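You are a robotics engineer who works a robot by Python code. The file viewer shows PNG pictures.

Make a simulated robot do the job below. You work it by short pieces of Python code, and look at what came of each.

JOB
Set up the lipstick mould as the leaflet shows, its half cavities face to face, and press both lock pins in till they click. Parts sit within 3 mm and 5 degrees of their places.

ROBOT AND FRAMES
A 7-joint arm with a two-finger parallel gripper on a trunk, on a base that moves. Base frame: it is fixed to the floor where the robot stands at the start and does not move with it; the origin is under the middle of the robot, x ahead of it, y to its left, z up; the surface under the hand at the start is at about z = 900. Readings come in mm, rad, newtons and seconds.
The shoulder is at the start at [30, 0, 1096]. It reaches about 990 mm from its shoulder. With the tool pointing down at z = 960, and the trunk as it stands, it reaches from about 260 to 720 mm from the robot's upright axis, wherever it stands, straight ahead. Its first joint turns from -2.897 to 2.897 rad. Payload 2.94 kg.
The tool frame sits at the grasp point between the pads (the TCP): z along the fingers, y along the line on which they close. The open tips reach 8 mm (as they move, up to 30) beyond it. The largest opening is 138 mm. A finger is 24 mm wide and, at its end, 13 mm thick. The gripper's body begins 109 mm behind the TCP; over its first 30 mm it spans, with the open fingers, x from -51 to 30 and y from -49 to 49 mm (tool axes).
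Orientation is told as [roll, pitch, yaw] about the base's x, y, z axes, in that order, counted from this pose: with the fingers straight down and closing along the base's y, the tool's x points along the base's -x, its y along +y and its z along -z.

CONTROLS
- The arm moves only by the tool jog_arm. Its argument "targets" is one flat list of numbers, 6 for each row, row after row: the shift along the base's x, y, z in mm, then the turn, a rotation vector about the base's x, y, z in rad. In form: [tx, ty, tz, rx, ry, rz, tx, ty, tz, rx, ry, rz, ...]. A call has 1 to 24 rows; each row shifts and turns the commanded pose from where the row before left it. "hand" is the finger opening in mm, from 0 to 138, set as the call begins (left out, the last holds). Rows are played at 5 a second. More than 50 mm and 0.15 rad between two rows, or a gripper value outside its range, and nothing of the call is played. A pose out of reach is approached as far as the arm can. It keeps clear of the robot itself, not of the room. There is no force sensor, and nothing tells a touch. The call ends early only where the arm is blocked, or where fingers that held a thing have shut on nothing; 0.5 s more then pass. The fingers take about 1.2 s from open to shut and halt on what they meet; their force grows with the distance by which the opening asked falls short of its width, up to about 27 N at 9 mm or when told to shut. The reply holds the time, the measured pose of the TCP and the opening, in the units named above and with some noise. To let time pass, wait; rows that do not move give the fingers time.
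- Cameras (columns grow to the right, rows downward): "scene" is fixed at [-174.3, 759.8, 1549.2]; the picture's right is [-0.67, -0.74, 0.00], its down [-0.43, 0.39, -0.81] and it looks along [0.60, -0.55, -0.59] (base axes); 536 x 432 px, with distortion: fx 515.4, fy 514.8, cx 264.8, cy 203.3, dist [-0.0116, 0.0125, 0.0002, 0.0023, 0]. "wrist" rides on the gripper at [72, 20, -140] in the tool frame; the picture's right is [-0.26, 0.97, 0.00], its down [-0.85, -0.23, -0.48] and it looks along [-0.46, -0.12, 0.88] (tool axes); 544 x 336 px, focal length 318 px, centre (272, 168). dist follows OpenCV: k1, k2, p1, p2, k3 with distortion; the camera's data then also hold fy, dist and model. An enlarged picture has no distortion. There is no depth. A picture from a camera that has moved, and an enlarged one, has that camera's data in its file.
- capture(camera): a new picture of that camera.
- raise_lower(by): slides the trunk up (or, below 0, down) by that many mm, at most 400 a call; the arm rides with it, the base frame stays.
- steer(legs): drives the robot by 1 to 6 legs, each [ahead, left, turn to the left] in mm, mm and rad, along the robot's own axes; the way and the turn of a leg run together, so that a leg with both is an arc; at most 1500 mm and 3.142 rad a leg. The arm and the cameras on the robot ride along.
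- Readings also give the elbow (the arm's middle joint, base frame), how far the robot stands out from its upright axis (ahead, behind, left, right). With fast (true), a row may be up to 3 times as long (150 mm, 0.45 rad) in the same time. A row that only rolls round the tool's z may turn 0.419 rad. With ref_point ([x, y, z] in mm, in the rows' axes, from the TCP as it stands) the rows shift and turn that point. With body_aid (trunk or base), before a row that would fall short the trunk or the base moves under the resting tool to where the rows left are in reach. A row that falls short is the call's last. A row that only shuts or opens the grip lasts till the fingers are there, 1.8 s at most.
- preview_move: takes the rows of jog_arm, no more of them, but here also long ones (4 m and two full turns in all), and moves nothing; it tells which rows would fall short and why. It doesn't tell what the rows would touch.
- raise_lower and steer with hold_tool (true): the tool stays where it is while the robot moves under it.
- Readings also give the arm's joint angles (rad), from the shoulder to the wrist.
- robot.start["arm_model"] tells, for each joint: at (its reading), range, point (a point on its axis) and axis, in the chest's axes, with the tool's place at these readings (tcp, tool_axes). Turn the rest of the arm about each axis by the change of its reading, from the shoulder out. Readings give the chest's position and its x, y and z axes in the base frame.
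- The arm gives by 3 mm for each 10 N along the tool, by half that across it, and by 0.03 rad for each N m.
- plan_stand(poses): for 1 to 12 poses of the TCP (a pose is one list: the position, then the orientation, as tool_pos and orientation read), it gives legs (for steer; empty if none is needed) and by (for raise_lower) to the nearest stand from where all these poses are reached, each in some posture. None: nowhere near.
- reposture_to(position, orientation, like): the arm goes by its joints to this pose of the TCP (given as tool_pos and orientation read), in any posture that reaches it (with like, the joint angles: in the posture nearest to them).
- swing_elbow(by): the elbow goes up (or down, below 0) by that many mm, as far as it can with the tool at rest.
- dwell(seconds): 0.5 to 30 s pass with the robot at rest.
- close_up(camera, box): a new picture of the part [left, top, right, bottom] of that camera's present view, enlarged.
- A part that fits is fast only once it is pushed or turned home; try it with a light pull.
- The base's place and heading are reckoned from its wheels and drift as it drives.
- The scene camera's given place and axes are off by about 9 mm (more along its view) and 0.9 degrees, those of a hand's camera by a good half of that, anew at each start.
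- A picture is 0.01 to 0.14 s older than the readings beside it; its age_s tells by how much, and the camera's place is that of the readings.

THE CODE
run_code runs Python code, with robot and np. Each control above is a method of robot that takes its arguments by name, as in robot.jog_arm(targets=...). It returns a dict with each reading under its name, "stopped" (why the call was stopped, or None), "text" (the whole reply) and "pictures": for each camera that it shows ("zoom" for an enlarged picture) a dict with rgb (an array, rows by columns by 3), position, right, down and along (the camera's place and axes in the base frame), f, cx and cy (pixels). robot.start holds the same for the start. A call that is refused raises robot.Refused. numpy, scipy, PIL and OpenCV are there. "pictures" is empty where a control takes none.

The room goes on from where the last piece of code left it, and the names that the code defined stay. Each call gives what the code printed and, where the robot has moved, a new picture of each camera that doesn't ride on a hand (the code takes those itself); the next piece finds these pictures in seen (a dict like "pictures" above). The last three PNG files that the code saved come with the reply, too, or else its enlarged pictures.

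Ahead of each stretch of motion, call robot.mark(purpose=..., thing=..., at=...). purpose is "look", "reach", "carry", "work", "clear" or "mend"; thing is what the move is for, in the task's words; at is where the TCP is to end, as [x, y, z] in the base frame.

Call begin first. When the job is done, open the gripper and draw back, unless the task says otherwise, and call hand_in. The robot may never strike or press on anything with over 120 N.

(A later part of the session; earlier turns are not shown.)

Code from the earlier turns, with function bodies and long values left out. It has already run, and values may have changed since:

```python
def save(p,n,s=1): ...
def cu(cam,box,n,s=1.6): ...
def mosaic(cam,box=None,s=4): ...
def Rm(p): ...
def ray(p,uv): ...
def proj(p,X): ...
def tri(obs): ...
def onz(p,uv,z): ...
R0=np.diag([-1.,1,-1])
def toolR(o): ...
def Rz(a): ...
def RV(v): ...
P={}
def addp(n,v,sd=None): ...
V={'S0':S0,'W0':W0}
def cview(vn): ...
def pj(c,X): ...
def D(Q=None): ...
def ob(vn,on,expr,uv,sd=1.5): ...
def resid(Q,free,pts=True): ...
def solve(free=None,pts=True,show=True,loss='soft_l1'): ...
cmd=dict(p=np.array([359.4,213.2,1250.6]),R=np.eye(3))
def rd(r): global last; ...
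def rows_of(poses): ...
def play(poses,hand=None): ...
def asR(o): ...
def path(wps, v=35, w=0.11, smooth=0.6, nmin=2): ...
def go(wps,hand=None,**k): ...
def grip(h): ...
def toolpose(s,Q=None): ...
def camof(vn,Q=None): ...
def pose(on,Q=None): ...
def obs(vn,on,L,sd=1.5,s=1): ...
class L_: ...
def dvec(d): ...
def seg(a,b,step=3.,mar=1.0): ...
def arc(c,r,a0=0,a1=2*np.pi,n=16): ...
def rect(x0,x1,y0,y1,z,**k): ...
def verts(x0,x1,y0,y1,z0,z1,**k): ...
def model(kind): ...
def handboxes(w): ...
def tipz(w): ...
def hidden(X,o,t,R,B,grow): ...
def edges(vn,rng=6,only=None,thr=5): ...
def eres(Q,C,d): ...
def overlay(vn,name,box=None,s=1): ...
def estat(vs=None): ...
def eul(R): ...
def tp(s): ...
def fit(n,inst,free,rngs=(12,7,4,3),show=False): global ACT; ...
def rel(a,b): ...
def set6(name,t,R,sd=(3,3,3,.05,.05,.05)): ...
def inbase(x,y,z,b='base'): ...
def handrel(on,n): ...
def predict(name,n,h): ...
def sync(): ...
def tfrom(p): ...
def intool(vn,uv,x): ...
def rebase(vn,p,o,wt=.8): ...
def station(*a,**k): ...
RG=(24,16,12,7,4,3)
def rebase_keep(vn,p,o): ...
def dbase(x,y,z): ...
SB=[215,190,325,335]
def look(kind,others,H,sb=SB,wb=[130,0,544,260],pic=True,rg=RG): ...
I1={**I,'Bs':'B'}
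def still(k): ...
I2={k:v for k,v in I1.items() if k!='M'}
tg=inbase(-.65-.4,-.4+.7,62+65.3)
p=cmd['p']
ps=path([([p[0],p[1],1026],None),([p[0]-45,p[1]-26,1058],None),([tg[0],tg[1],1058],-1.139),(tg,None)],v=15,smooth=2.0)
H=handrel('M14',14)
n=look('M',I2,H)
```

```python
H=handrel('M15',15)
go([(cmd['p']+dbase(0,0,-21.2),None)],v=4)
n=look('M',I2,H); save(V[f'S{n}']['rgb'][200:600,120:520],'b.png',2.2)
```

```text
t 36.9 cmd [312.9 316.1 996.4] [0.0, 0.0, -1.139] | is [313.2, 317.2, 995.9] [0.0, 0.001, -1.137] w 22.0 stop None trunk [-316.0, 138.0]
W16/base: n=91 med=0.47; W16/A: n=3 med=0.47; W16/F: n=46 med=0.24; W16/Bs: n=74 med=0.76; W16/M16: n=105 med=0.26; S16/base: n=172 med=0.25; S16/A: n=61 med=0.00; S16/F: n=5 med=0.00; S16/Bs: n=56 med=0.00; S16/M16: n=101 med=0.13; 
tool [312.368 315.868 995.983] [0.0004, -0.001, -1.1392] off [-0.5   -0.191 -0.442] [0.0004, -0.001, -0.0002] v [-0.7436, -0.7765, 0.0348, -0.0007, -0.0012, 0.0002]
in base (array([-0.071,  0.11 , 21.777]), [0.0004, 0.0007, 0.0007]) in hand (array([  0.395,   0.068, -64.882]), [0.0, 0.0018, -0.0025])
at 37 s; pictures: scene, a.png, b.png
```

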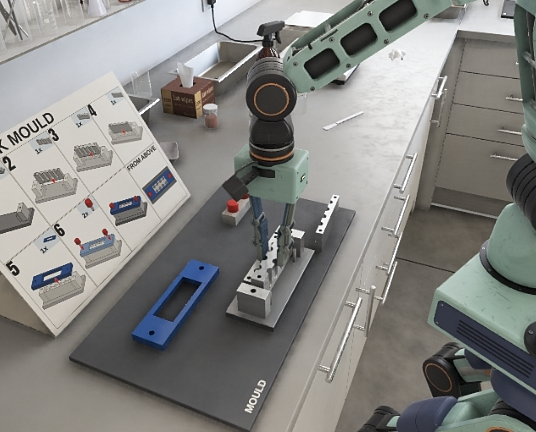

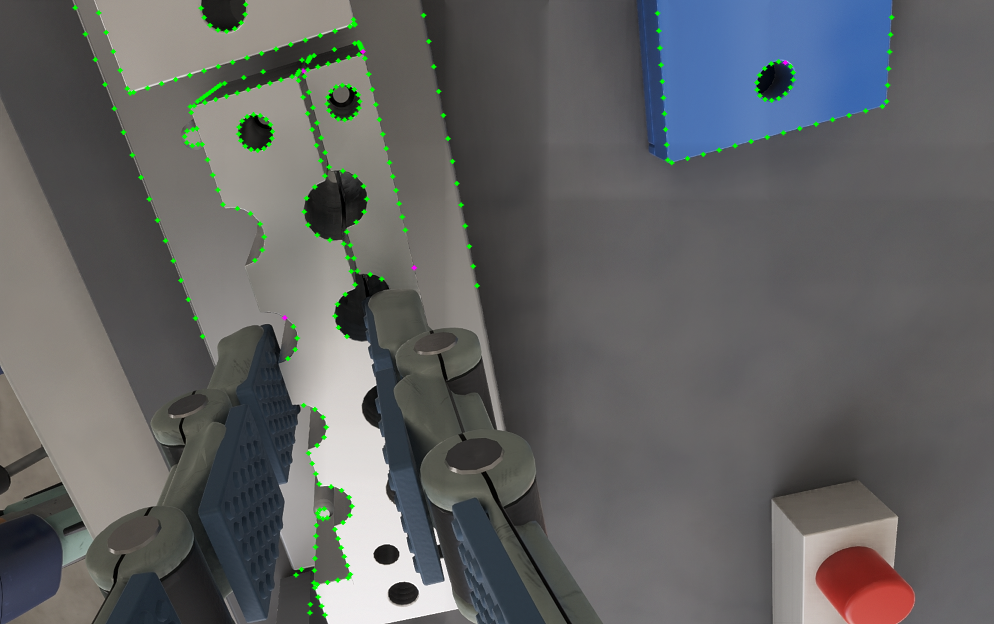

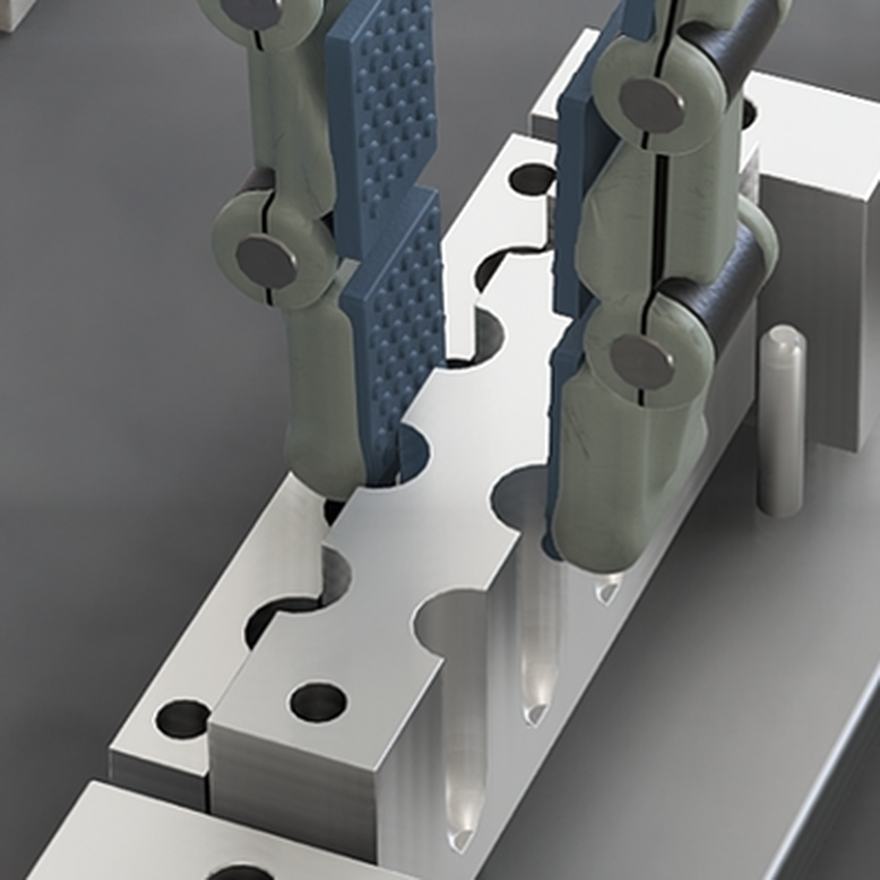

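```python
robot.mark(purpose='clear',thing='middle plate',at=(cmd['p']+[0,0,25]).tolist())
grip(26)
n=station(SB,[130,0,544,260]); t,R=pose('M16'); set6('Ms',t-[0,0,9.7],R)
I3={**I2,'Ms':'M'}
fit(n,I3,['o_Ms'],RG); print('M in base',rel('Ms','base'))
overlay(f'W{n}','a.png',None,.6); save(V[f'S{n}'],'b.png',1.2)
```

```text
t 37.5 cmd [312.9 316.1 996.4] [0.0, 0.0, -1.139] | is [313.3, 317.3, 996.1] [0.002, 0.001, -1.137] w 25.8 stop None trunk [-316.0, 138.0]
W17/base: n=98 med=0.25; W17/A: n=3 med=0.48; W17/F: n=46 med=0.23; W17/Bs: n=74 med=0.49; W17/Ms: n=127 med=0.25; S17/base: n=173 med=0.25; S17/A: n=61 med=0.00; S17/F: n=5 med=0.00; S17/Bs: n=79 med=0.00; S17/Ms: n=104 med=0.02; 
tool [312.476 316.007 996.212] [0.001, -0.001, -1.1393] off [-0.392 -0.051 -0.213] [0.001, -0.001, -0.0003] v [-0.7121, -0.7483, 0.0158, 0.0, -0.0013, 0.0003]
M in base (array([-0.087,  0.161, 12.017]), [0.0003, -0.0006, 0.003])
at 38 s; pictures: scene, a.png, b.png
```

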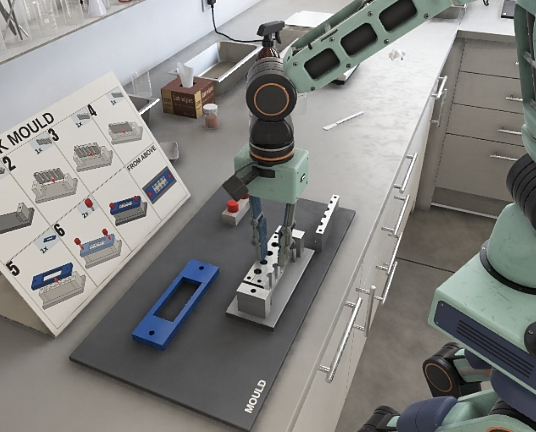

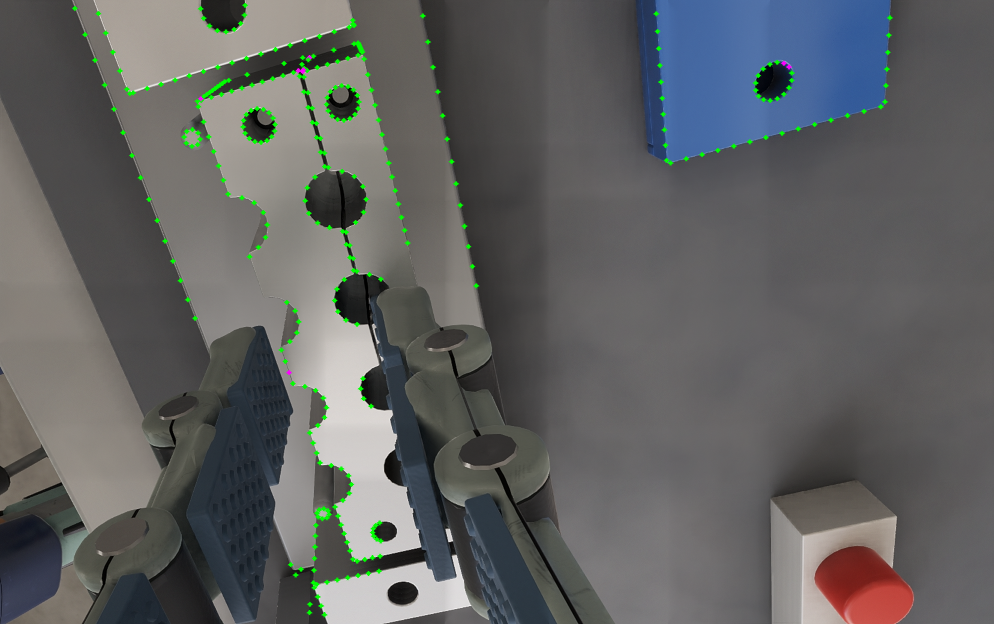

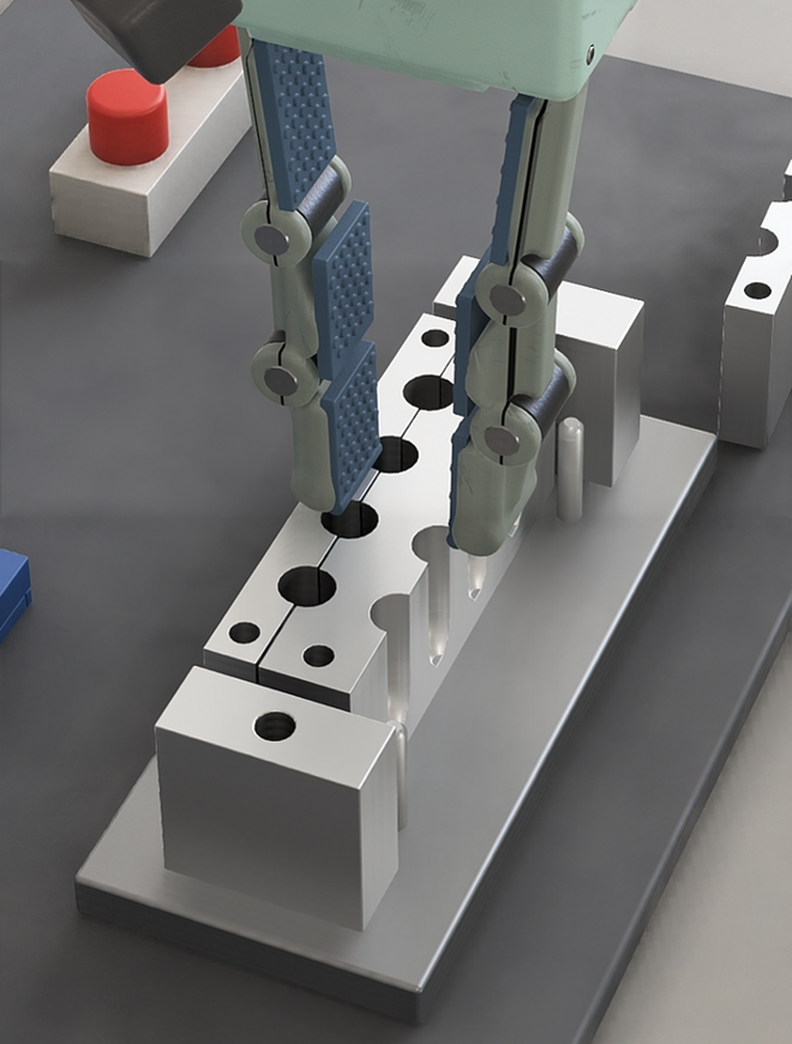

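```python
a=P['o_A']; tgA=np.array([a[0],a[1],P['zb'][0]+P['pH'][0]-7.5+28.0])
robot.mark(purpose='reach',thing='second side plate of the mould',at=tgA.tolist())
p=cmd['p']
go([([p[0],p[1]-3,1016],None),([a[0]+.3,a[1]+.5,1012],a[2]),(tgA+[.3,.5,10],None)],hand=32,v=26,smooth=1.)
n=station([270,140,360,270]); fit(n,I3,[],RG); print('tool in A',rel(f'T:W{n}','A'))
overlay(f'W{n}','a.png',None,.55); overlay(f'S{n}','b.png',None,1.0)
```

```text
t 40.2 cmd [346.8 142.3 984.5] [0.0, 0.0, -1.0883] | is [346.3, 143.1, 984.8] [-0.002, 0.001, -1.095] w 31.5 stop None trunk [-316.0, 138.0]
W18/base: n=3 med=0.59; W18/A: n=135 med=0.22; S18/base: n=93 med=0.25; S18/A: n=142 med=0.00; S18/Bs: n=31 med=0.00; S18/Ms: n=81 med=0.00; 
tool [345.858 141.677 984.594] [-0.0022, 0.0014, -1.0969] off [-0.916 -0.575  0.084] [-0.0022, 0.0014, -0.0086] v [-1.1931, -0.6161, 0.2144, 0.0001, 0.0001, 0.0008]
tool in A (array([-0.219, -0.58 , 75.27 ]), [-0.0022, 0.0014, -0.0086])
at 40 s; pictures: scene, a.png, b.png
```

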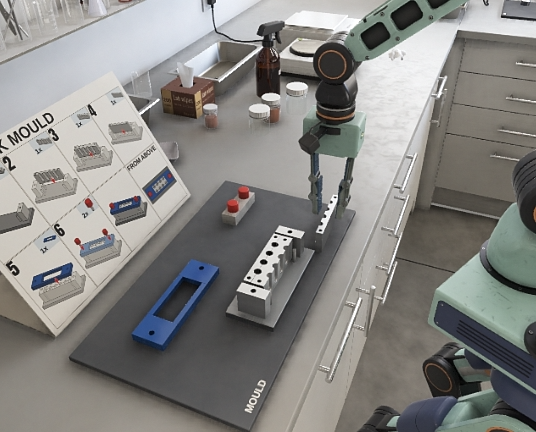

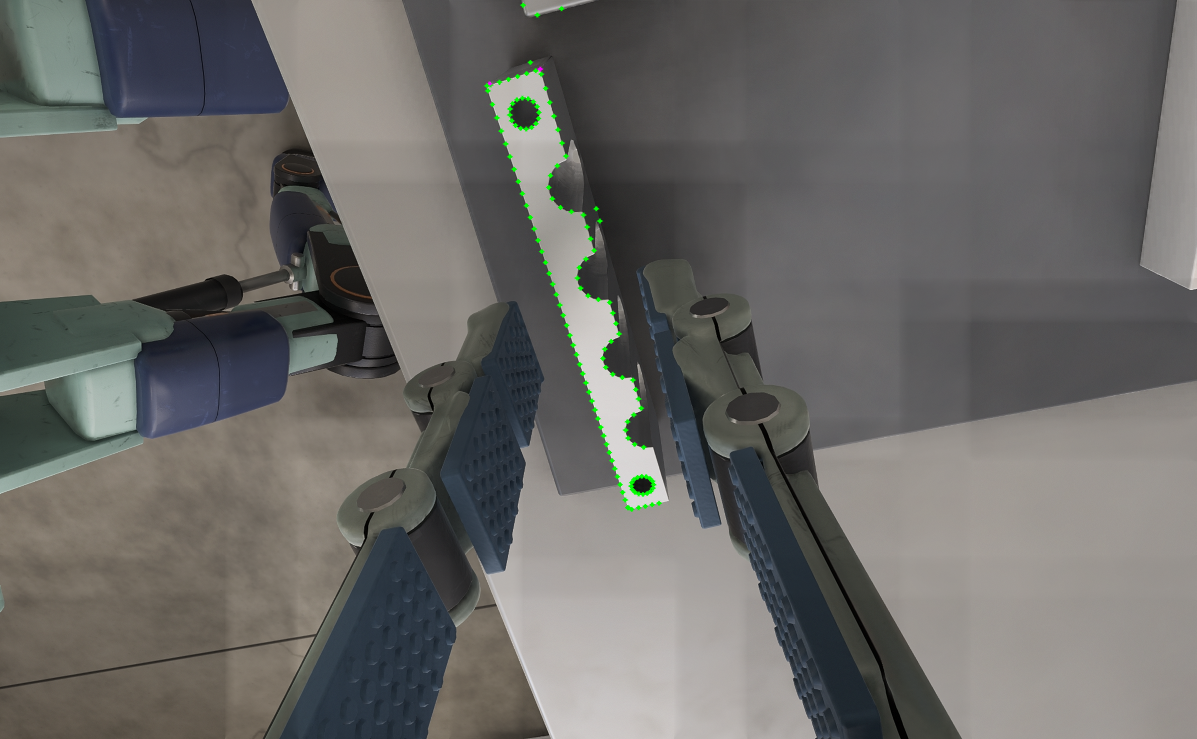

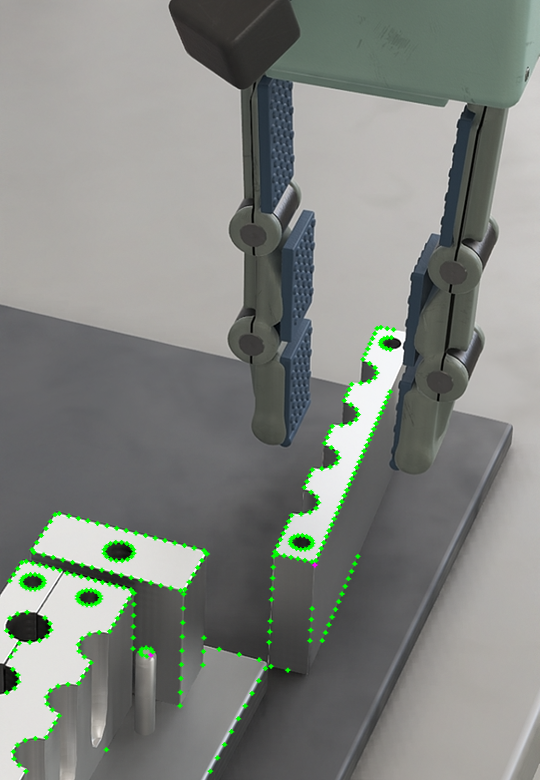

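```python
go([(cmd['p']+pose('A')[1]@np.array([.2,.62,-10.2]),eul(cmd['R'])[2]+.006)],v=5)
grip(0); rd(robot.dwell(seconds=1.0))
robot.mark(purpose='carry',thing='second side plate onto the front dowels',at=inbase(0,-17.8,56.7+29.3).tolist())
go([(cmd['p']+[0,0,5],None)],v=2)
n=station([270,140,360,270]); set6(f'A{n}',pose('A')[0]+[0,0,4],pose('A')[1])
I4={k:v for k,v in I3.items() if k!='A'}
fit(n,{**I4,f'A{n}':'A'},[f'o_A{n}'],RG); print('moved',rel(f'A{n}','A'),'in hand',rel(f'A{n}',f'T:W{n}'))
overlay(f'W{n}','a.png',None,.55); overlay(f'S{n}','b.png',None,1.0)
```

```text
t 41.4 cmd [347.4 142.4 974.3] [0.0, 0.0, -1.0823] | is [346.5, 143.2, 973.9] [-0.002, 0.002, -1.087] w 31.5 stop None trunk [-316.0, 138.0]
t 42.1 cmd [347.4 142.4 974.3] [0.0, 0.0, -1.0823] | is [347.7, 141.7, 975.0] [0.0, 0.002, -1.087] w 13.1 stop None trunk [-316.0, 138.0]
t 43.1 cmd [347.4 142.4 974.3] [0.0, 0.0, -1.0823] | is [347.6, 141.7, 975.0] [0.0, 0.002, -1.087] w 13.1 stop None trunk [-316.0, 138.0]
t 44.3 cmd [347.4 142.4 979.3] [0.0, 0.0, -1.0823] | is [347.4, 142.6, 978.8] [-0.002, 0.002, -1.087] w 13.1 stop None trunk [-316.0, 138.0]
W19/base: n=3 med=0.47; W19/A19: n=81 med=0.19; S19/base: n=93 med=0.25; S19/Bs: n=31 med=0.00; S19/Ms: n=83 med=0.00; S19/A19: n=110 med=0.26; 
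tool [346.546 141.706 978.763] [-0.0023, 0.0022, -1.0886] off [-0.87  -0.657 -0.547] [-0.0023, 0.0022, -0.0063] v [-0.2779, -0.8069, -0.1396, -0.0003, -0.0, -0.0]
moved (array([-0.1  , -0.941,  4.169]), [-0.0215, -0.0011, 0.0007]) in hand (array([ -0.031,  -0.834, -65.272]), [-0.0192, -0.0033, 0.001])
at 44 s; pictures: scene, a.png, b.png
```

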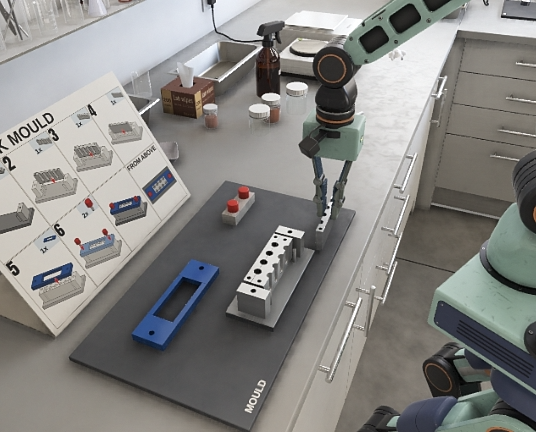

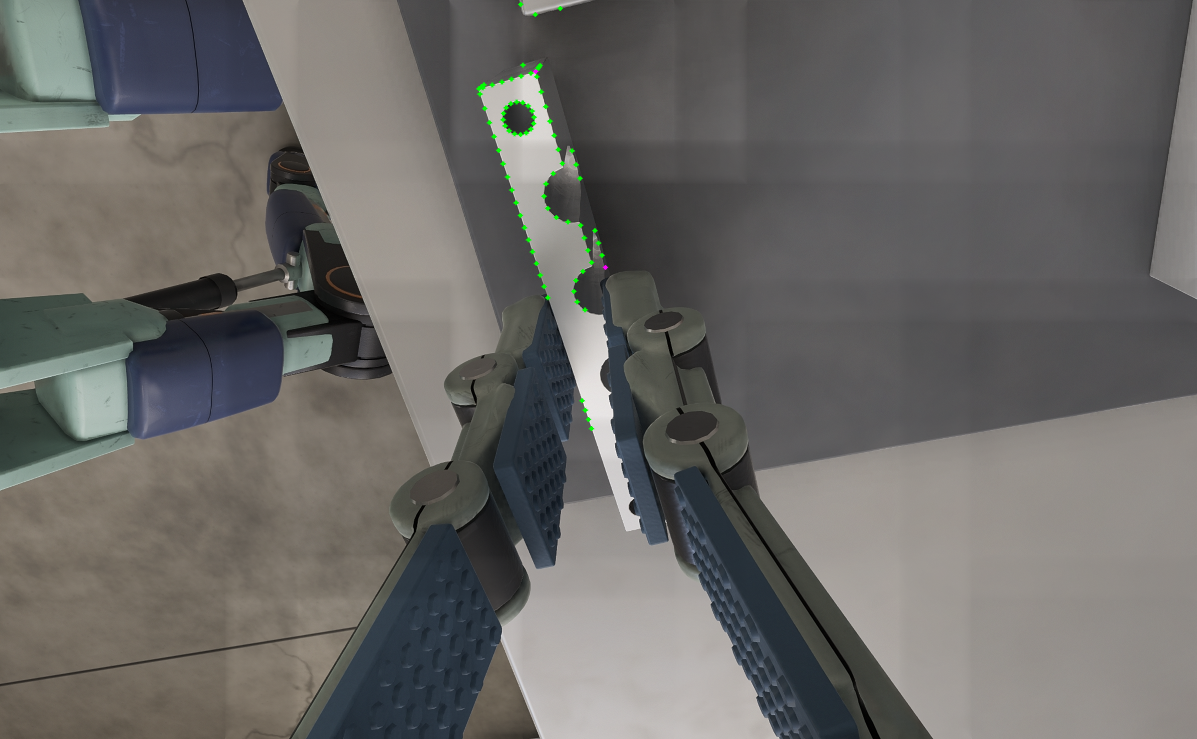

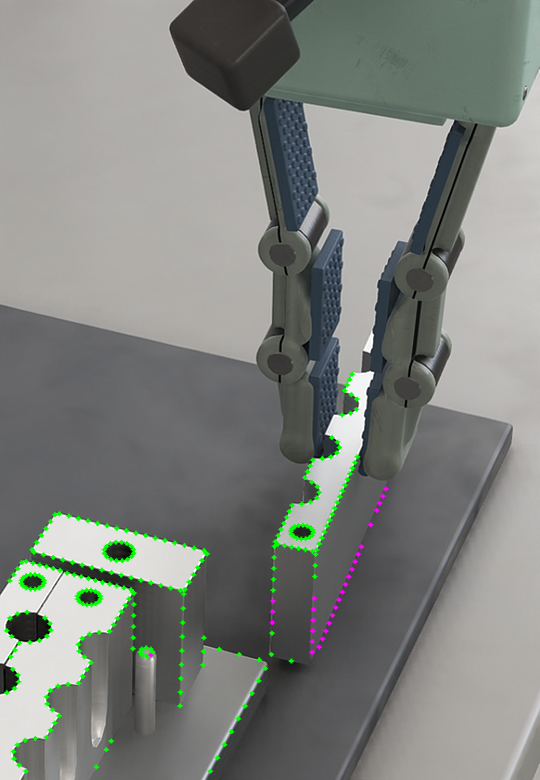

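```python
H=handrel('A19',19)
def toolfor(H,loc,yaw=0.):
    Ro=pose('base')[1]@Rz(yaw); R=Ro@H[1].T; return inbase(*loc)-R@H[0],R@R0
tg,Rg=toolfor(H,(0,-18.3,62)); tg=tg+[.5,.2,0]; print(tg,eul(Rg))
p=cmd['p']
ps=path([([p[0],p[1],1030],None),([p[0]-9,p[1]+30,1056],None),([tg[0],tg[1],1056],Rg),(tg,None)],v=15,smooth=2.0); print(len(ps))
for q,R in ps: print(((q-pose('base')[0])@pose('base')[1]-[0,0,65.3]).round(0),end=' ')
```

```text
[ 296.148  307.575 1036.6  ] [ 0.019  0.003 -1.143]
21
[172. -40.   7.] [172. -40.  12.] [172. -40.  21.] [171. -40.  34.] [168. -40.  47.] [162. -39.  59.] [153. -38.  69.] [141. -36.  76.] [128. -34.  80.] [114. -32.  81.] [ 99. -31.  81.] [ 84. -29.  81.] [ 69. -27.  81.] [ 55. -25.  81.] [ 40. -23.  81.] [ 25. -21.  81.] [ 14. -20.  78.] [  6. -19.  73.] [  1. -18.  69.] [  0. -18.  64.] [  0. -18.  62.]
at 44 s; pictures: none, as the robot has not moved
```

```python
play(ps)
n=look('A',I4,H)
```

```text
t 48.8 cmd [ 296.1  307.6 1036.6] [0.0192, 0.0033, -1.1433] | is [295.8, 306.8, 1037.3] [0.02, 0.008, -1.143] w 13.1 stop None trunk [-316.0, 138.0]
W20/base: n=67 med=0.25; W20/F: n=44 med=0.25; W20/Bs: n=99 med=0.27; W20/Ms: n=102 med=0.27; W20/A20: n=85 med=0.31; S20/base: n=158 med=0.25; S20/F: n=5 med=0.00; S20/Bs: n=81 med=0.00; S20/Ms: n=65 med=0.00; S20/A20: n=105 med=0.11; 
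tool [ 295.67   307.293 1036.442] [0.0188, 0.0064, -1.1439] off [-0.479 -0.282 -0.158] [-0.0004, 0.0031, -0.0006] v [0.4537, -0.0097, 0.7878, 0.0012, -0.001, -0.0001]
in base (array([ -0.226, -17.64 ,  62.33 ]), [0.0129, 0.0043, -0.0]) in hand (array([ -0.14 ,  -0.125, -64.799]), [-0.0059, -0.0021, 0.0016])
at 49 s; pictures: scene, a.png, b.png
```

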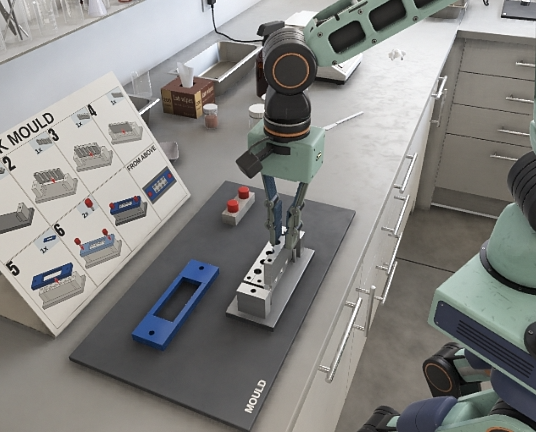

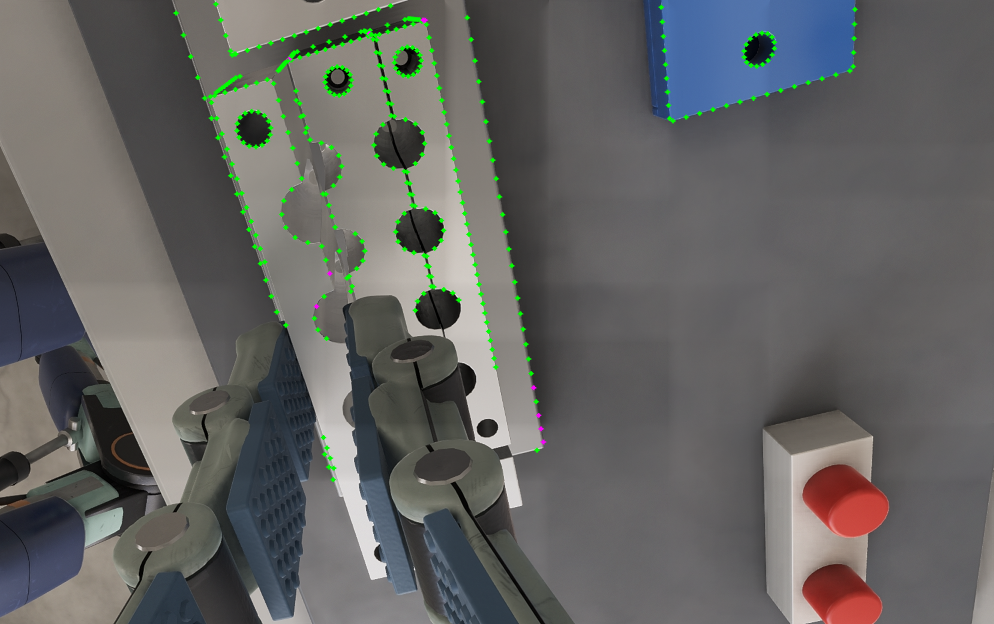

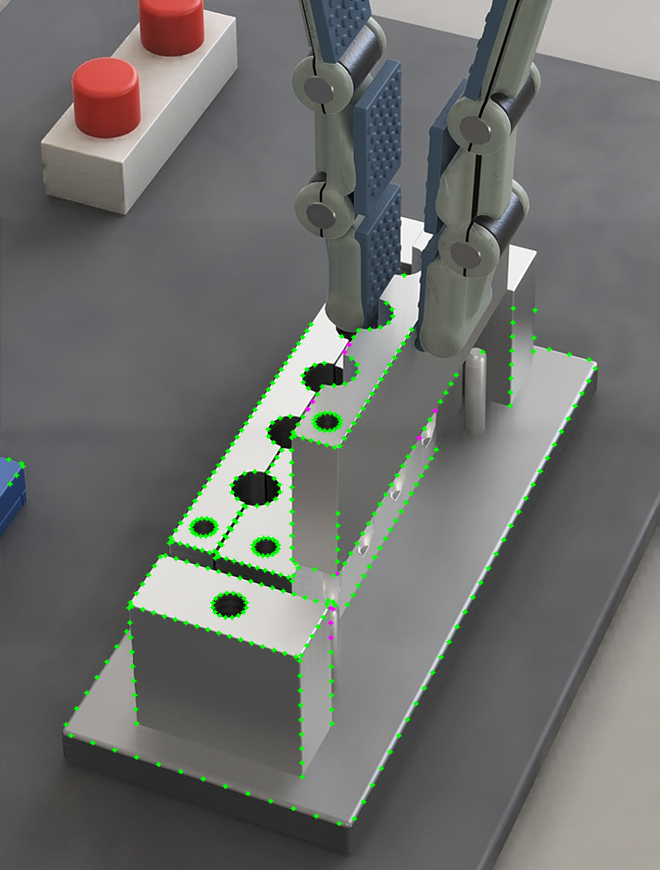

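```python
def corr(on,loc,rot=(0,0,0),b='base'):
    # commanded pose that brings the part to loc (base's frame), turned by rot (base's axes)
    t,R=pose(on); dR=RV(pose(b)[1]@np.array(rot,float))
    return inbase(*loc,b)+dR@(cmd['p']-t),dR@cmd['R']
H=handrel('A20',20)
w1=corr('A20',(0,-18.45,59),(-.011,-.003,.001)); w2=corr('A20',(0,-18.3,54),(-.011,-.003,.001)); w3=corr('A20',(0,-18.0,43.6),(-.011,-.003,.001))
go([w1,w2,w3],v=3)
n=look('A',I4,H)
```

```text
t 50.7 cmd [ 296.5  307.7 1017.9] [0.0082, 0.0003, -1.1424] | is [295.6, 308.0, 1017.4] [0.01, 0.004, -1.143] w 13.1 stop None trunk [-316.0, 138.0]
W21/base: n=62 med=0.49; W21/F: n=43 med=0.25; W21/Bs: n=98 med=0.50; W21/Ms: n=102 med=0.48; W21/A21: n=78 med=0.27; S21/base: n=148 med=0.25; S21/F: n=5 med=0.00; S21/Bs: n=78 med=0.00; S21/Ms: n=58 med=0.00; S21/A21: n=102 med=0.24; 
tool [ 296.045  306.884 1017.75 ] [0.011, 0.0022, -1.1435] off [-0.44  -0.81  -0.124] [0.0028, 0.0019, -0.0011] v [-0.9729, 0.1384, -0.0868, -0.0007, -0.0011, -0.0003]
in base (array([  0.486, -17.983,  43.406]), [0.0061, 0.0025, -0.0002]) in hand (array([ -0.227,  -0.132, -65.023]), [-0.0048, 0.0003, 0.0009])
at 51 s; pictures: scene, a.png, b.png
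```

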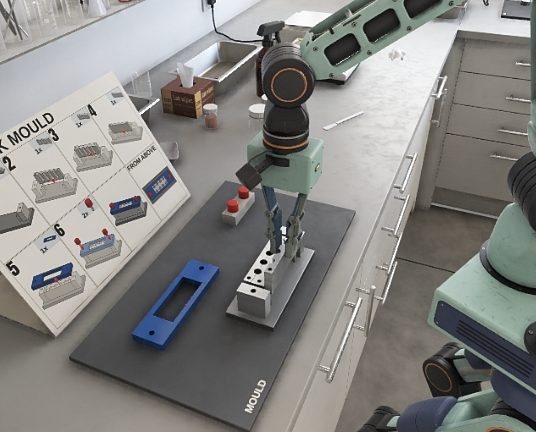

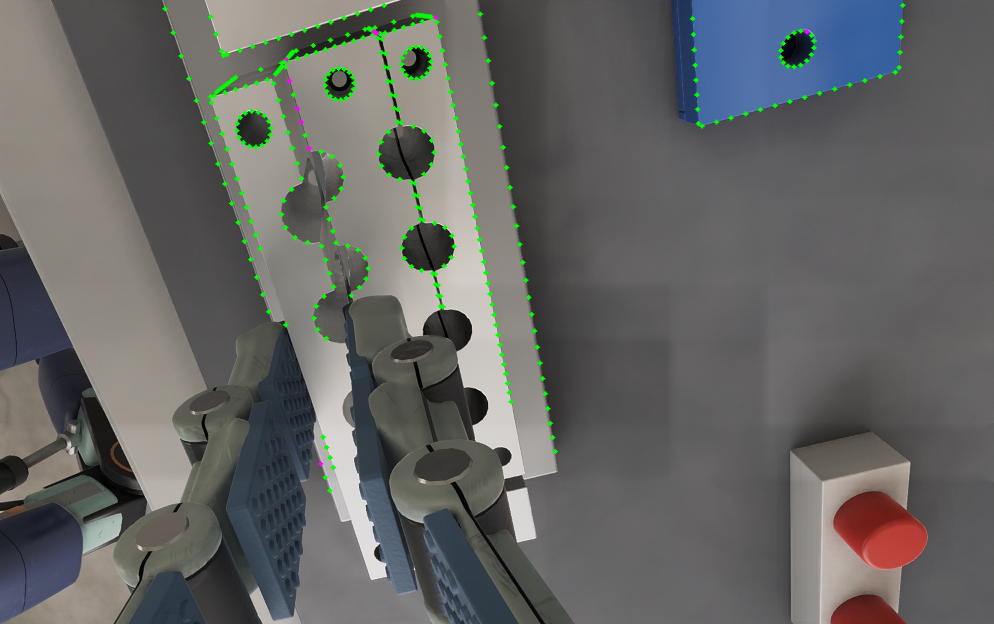

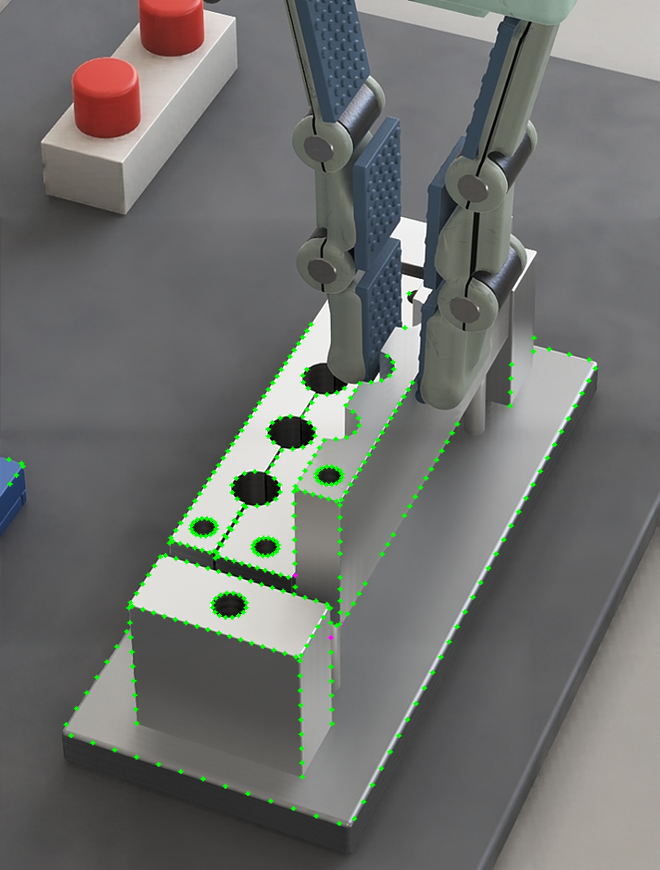

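```python
H=handrel('A21',21)
go([corr('A21',(0.1,-17.85,41.5),(-.003,-.001,0)),corr('A21',(0.05,-17.85,21.1),(-.006,-.002,0))],v=4)
n=look('A',I4,H); q,a=rel(f'A{n}','base')
if q[2]<22.3 and abs(a[1])<.01:
    robot.mark(purpose='clear',thing='second side plate',at=(cmd['p']+[0,0,25]).tolist())
    grip(17.5)
    t,R=pose(f'A{n}'); n=station(SB,[130,0,544,260]); set6('As',t-[0,0,q[2]-12],R)
    I5={**I4,'As':'A'}
    fit(n,I5,['o_As'],RG); print('A in base',rel('As','base'))
    overlay(f'W{n}','a.png',None,.6); save(V[f'S{n}'],'b.png',1.2)
```

```text
t 52.4 cmd [296.7 308.4 995.6] [0.0022, -0.0017, -1.1423] | is [296.8, 307.7, 995.0] [0.003, 0.001, -1.144] w 13.1 stop None trunk [-316.0, 138.0]
W22/base: n=56 med=0.50; W22/F: n=44 med=0.25; W22/Bs: n=95 med=0.50; W22/Ms: n=95 med=0.50; W22/A22: n=73 med=0.25; S22/base: n=142 med=0.25; S22/F: n=5 med=0.00; S22/Bs: n=70 med=0.00; S22/Ms: n=57 med=0.00; S22/A22: n=98 med=0.24; 
tool [296.099 307.667 995.188] [0.0031, -0.0001, -1.1438] off [-0.627 -0.76  -0.377] [0.0009, 0.0016, -0.0014] v [-0.0287, -0.3907, -0.2474, 0.0001, -0.0016, -0.0004]
in base (array([ -0.059, -18.002,  21.048]), [-0.0006, -0.0002, 0.0002]) in hand (array([ -0.235,  -0.015, -64.816]), [-0.0037, -0.0, 0.0016])
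t 53.0 cmd [296.7 308.4 995.6] [0.0022, -0.0017, -1.1423] | is [296.7, 307.6, 995.4] [0.003, 0.001, -1.144] w 17.3 stop None trunk [-316.0, 138.0]
W23/base: n=60 med=0.49; W23/F: n=44 med=0.25; W23/Bs: n=88 med=0.51; W23/Ms: n=89 med=0.26; W23/As: n=88 med=0.23; S23/base: n=143 med=0.25; S23/F: n=5 med=0.00; S23/Bs: n=69 med=0.00; S23/Ms: n=75 med=0.25; S23/As: n=85 med=0.01; 
tool [295.94  307.596 995.609] [0.0031, -0.0003, -1.1442] off [-0.786 -0.831  0.044] [0.0009, 0.0015, -0.0019] v [0.0089, -0.4415, -0.2467, 0.0001, -0.0016, 0.0]
A in base (array([ -0.041, -17.758,  11.965]), [0.0039, 0.0003, 0.0022])
at 53 s; pictures: scene, a.png, b.png
```

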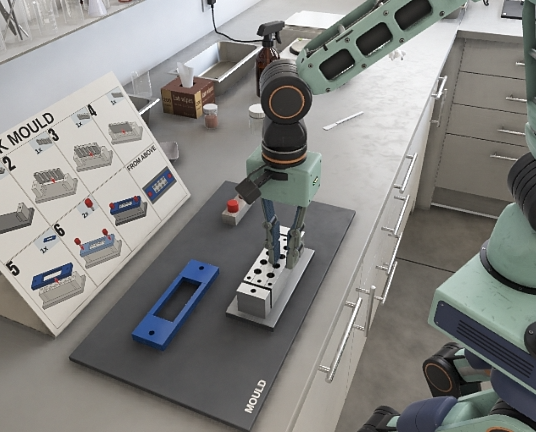

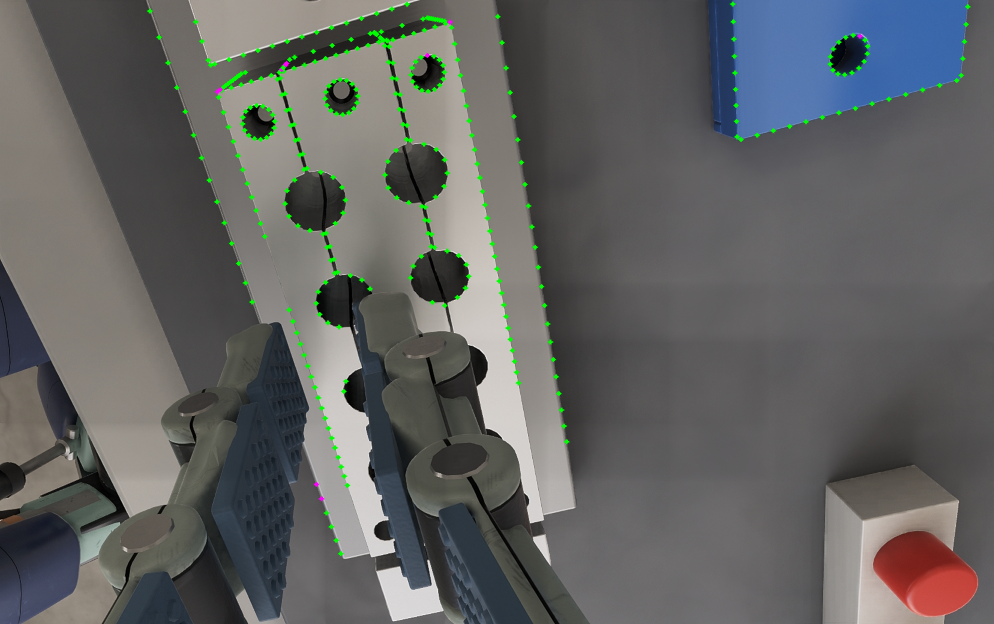

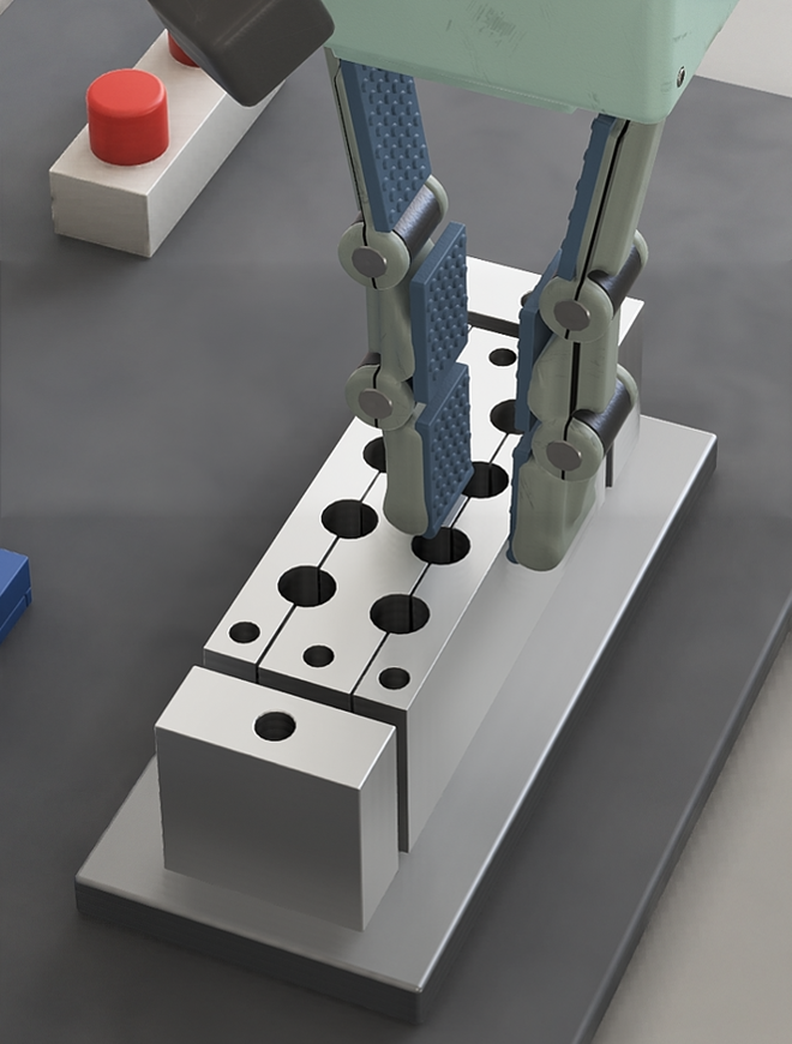

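```python
f=P['o_F']; tgF=np.array([f[0],f[1],P['zb'][0]+5+29.0])
robot.mark(purpose='reach',thing='blue top frame of the mould',at=tgF.tolist())
p=cmd['p']
go([([p[0]+1,p[1]+2,1016],None),([p[0]+45,p[1]+80,1012],f[2]),([f[0]+.3,f[1]+.3,988],None),(tgF+[.3,.3,13],None)],hand=76,v=26,smooth=.8)
n=station([120,220,240,360]); fit(n,I5,[],RG); print('tool in F',rel(f'T:W{n}','F'))
overlay(f'W{n}','a.png',None,.55); overlay(f'S{n}','b.png',None,1.0)
```

```text
t 55.7 cmd [383.4 462.5 956.3] [0.0, 0.0, -1.1423] | is [382.1, 462.5, 954.5] [0.005, 0.001, -1.144] w 75.7 stop None trunk [-316.0, 138.0]
W24/base: n=50 med=0.61; W24/F: n=175 med=0.29; S24/base: n=25 med=0.25; S24/F: n=150 med=0.25; 
tool [382.848 461.964 954.925] [0.0036, 0.0003, -1.1444] off [-0.531 -0.546 -1.399] [0.0036, 0.0003, -0.0021] v [-0.3729, 0.469, -0.1568, 0.0004, -0.0004, 0.0]
tool in F (array([ 0.128, -0.313, 45.601]), [0.0036, 0.0003, -0.0021])
at 56 s; pictures: scene, a.png, b.png
```

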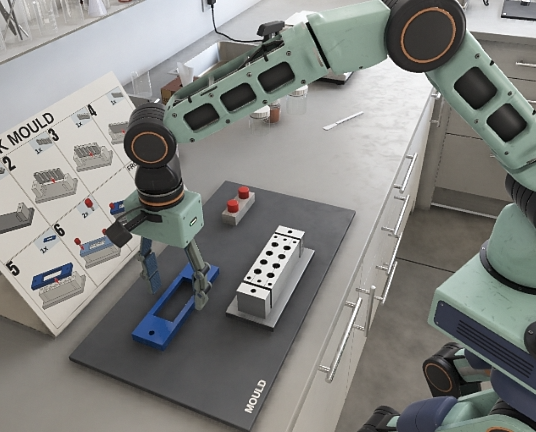

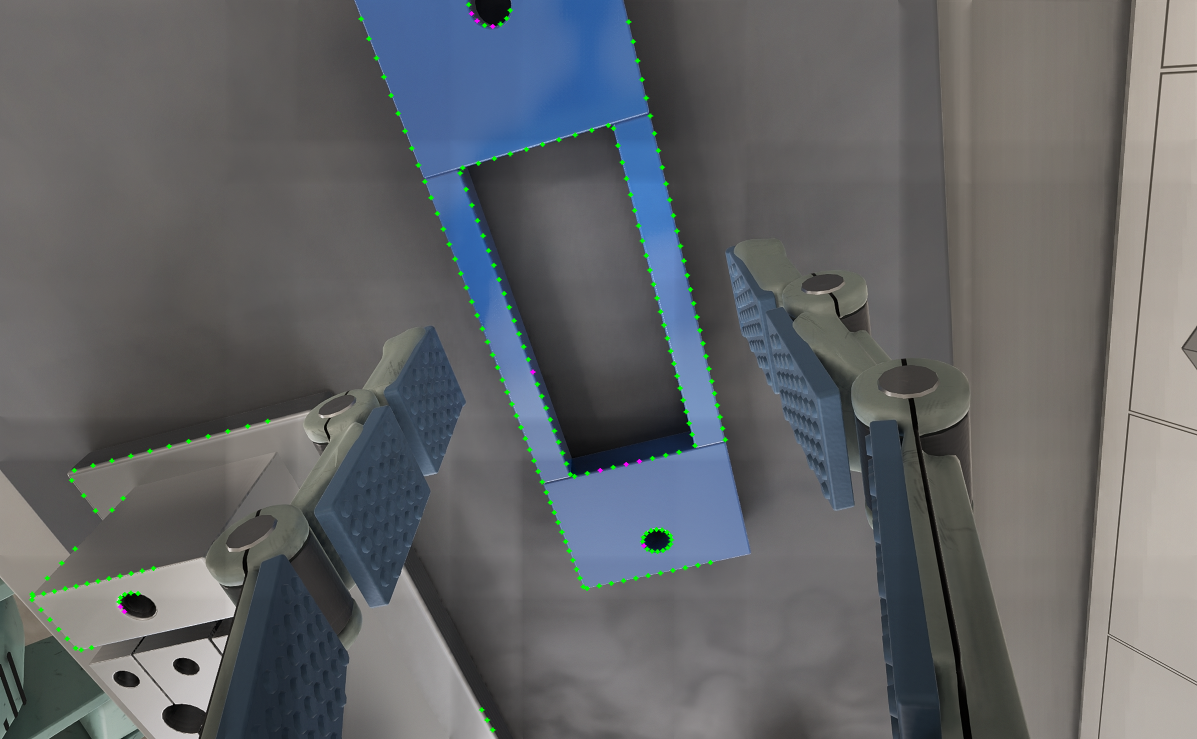

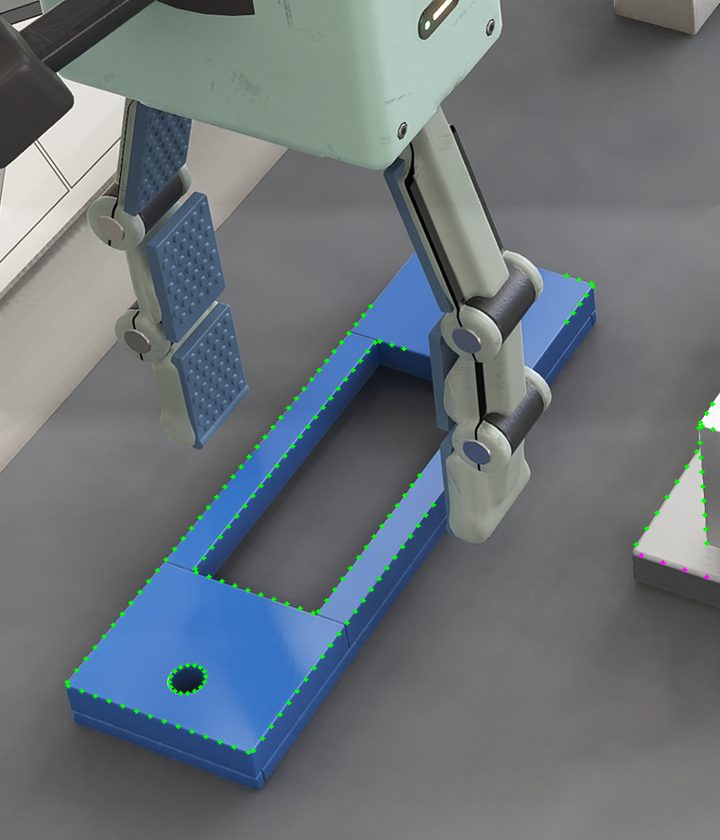

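```python
go([(cmd['p']+dbase(-.1,.3,-11.9),RV(dbase(-.002,0,.002))@cmd['R'])],v=5)
grip(0); rd(robot.dwell(seconds=1.0))
robot.mark(purpose='carry',thing='blue top frame onto the plates and posts',at=inbase(0,0,52+33.5).tolist())
go([(cmd['p']+[0,0,6],None)],v=2.5)
n=station([120,220,240,360]); set6(f'F{n}',pose('F')[0]+[0,0,5.5],pose('F')[1])
I6={k:v for k,v in I5.items() if k!='F'}
fit(n,{**I6,f'F{n}':'F'},[f'o_F{n}'],RG); print('moved',rel(f'F{n}','F'),'in hand',rel(f'F{n}',f'T:W{n}'))
overlay(f'W{n}','a.png',None,.55); save(V[f'S{n}'],'b.png',1.3)
```

```text
t 56.7 cmd [383.6 462.7 944.4] [-0.002, 0.0, -1.1403] | is [383.4, 462.3, 944.0] [-0.004, -0.002, -1.144] w 75.7 stop None trunk [-316.0, 138.0]
t 57.9 cmd [383.6 462.7 944.4] [-0.002, 0.0, -1.1403] | is [383.5, 462.3, 944.1] [-0.003, -0.002, -1.144] w 55.7 stop None trunk [-316.0, 138.0]
t 58.9 cmd [383.6 462.7 944.4] [-0.002, 0.0, -1.1403] | is [383.5, 462.3, 944.1] [-0.003, -0.002, -1.144] w 55.7 stop None trunk [-316.0, 138.0]
t 60.2 cmd [383.6 462.7 950.4] [-0.002, 0.0, -1.1403] | is [383.8, 462.1, 949.9] [-0.003, -0.002, -1.144] w 55.7 stop None trunk [-316.0, 138.0]
W25/base: n=76 med=0.37; W25/Ms: n=6 med=0.13; W25/As: n=21 med=0.26; W25/F25: n=152 med=0.48; S25/base: n=25 med=0.25; S25/F25: n=138 med=0.25; 
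tool [383.012 462.126 949.204] [-0.0026, -0.0025, -1.1441] off [-0.598 -0.6   -1.22 ] [-0.0006, -0.0025, -0.0039] v [0.1082, -0.4057, 0.7274, 0.0003, -0.0, -0.0002]
moved (array([-0.082, -0.089,  5.828]), [0.0007, -0.0012, -0.0002]) in hand (array([ -0.215,   0.093, -34.051]), [0.0033, 0.0013, 0.0017])
at 60 s; pictures: scene, a.png, b.png
```

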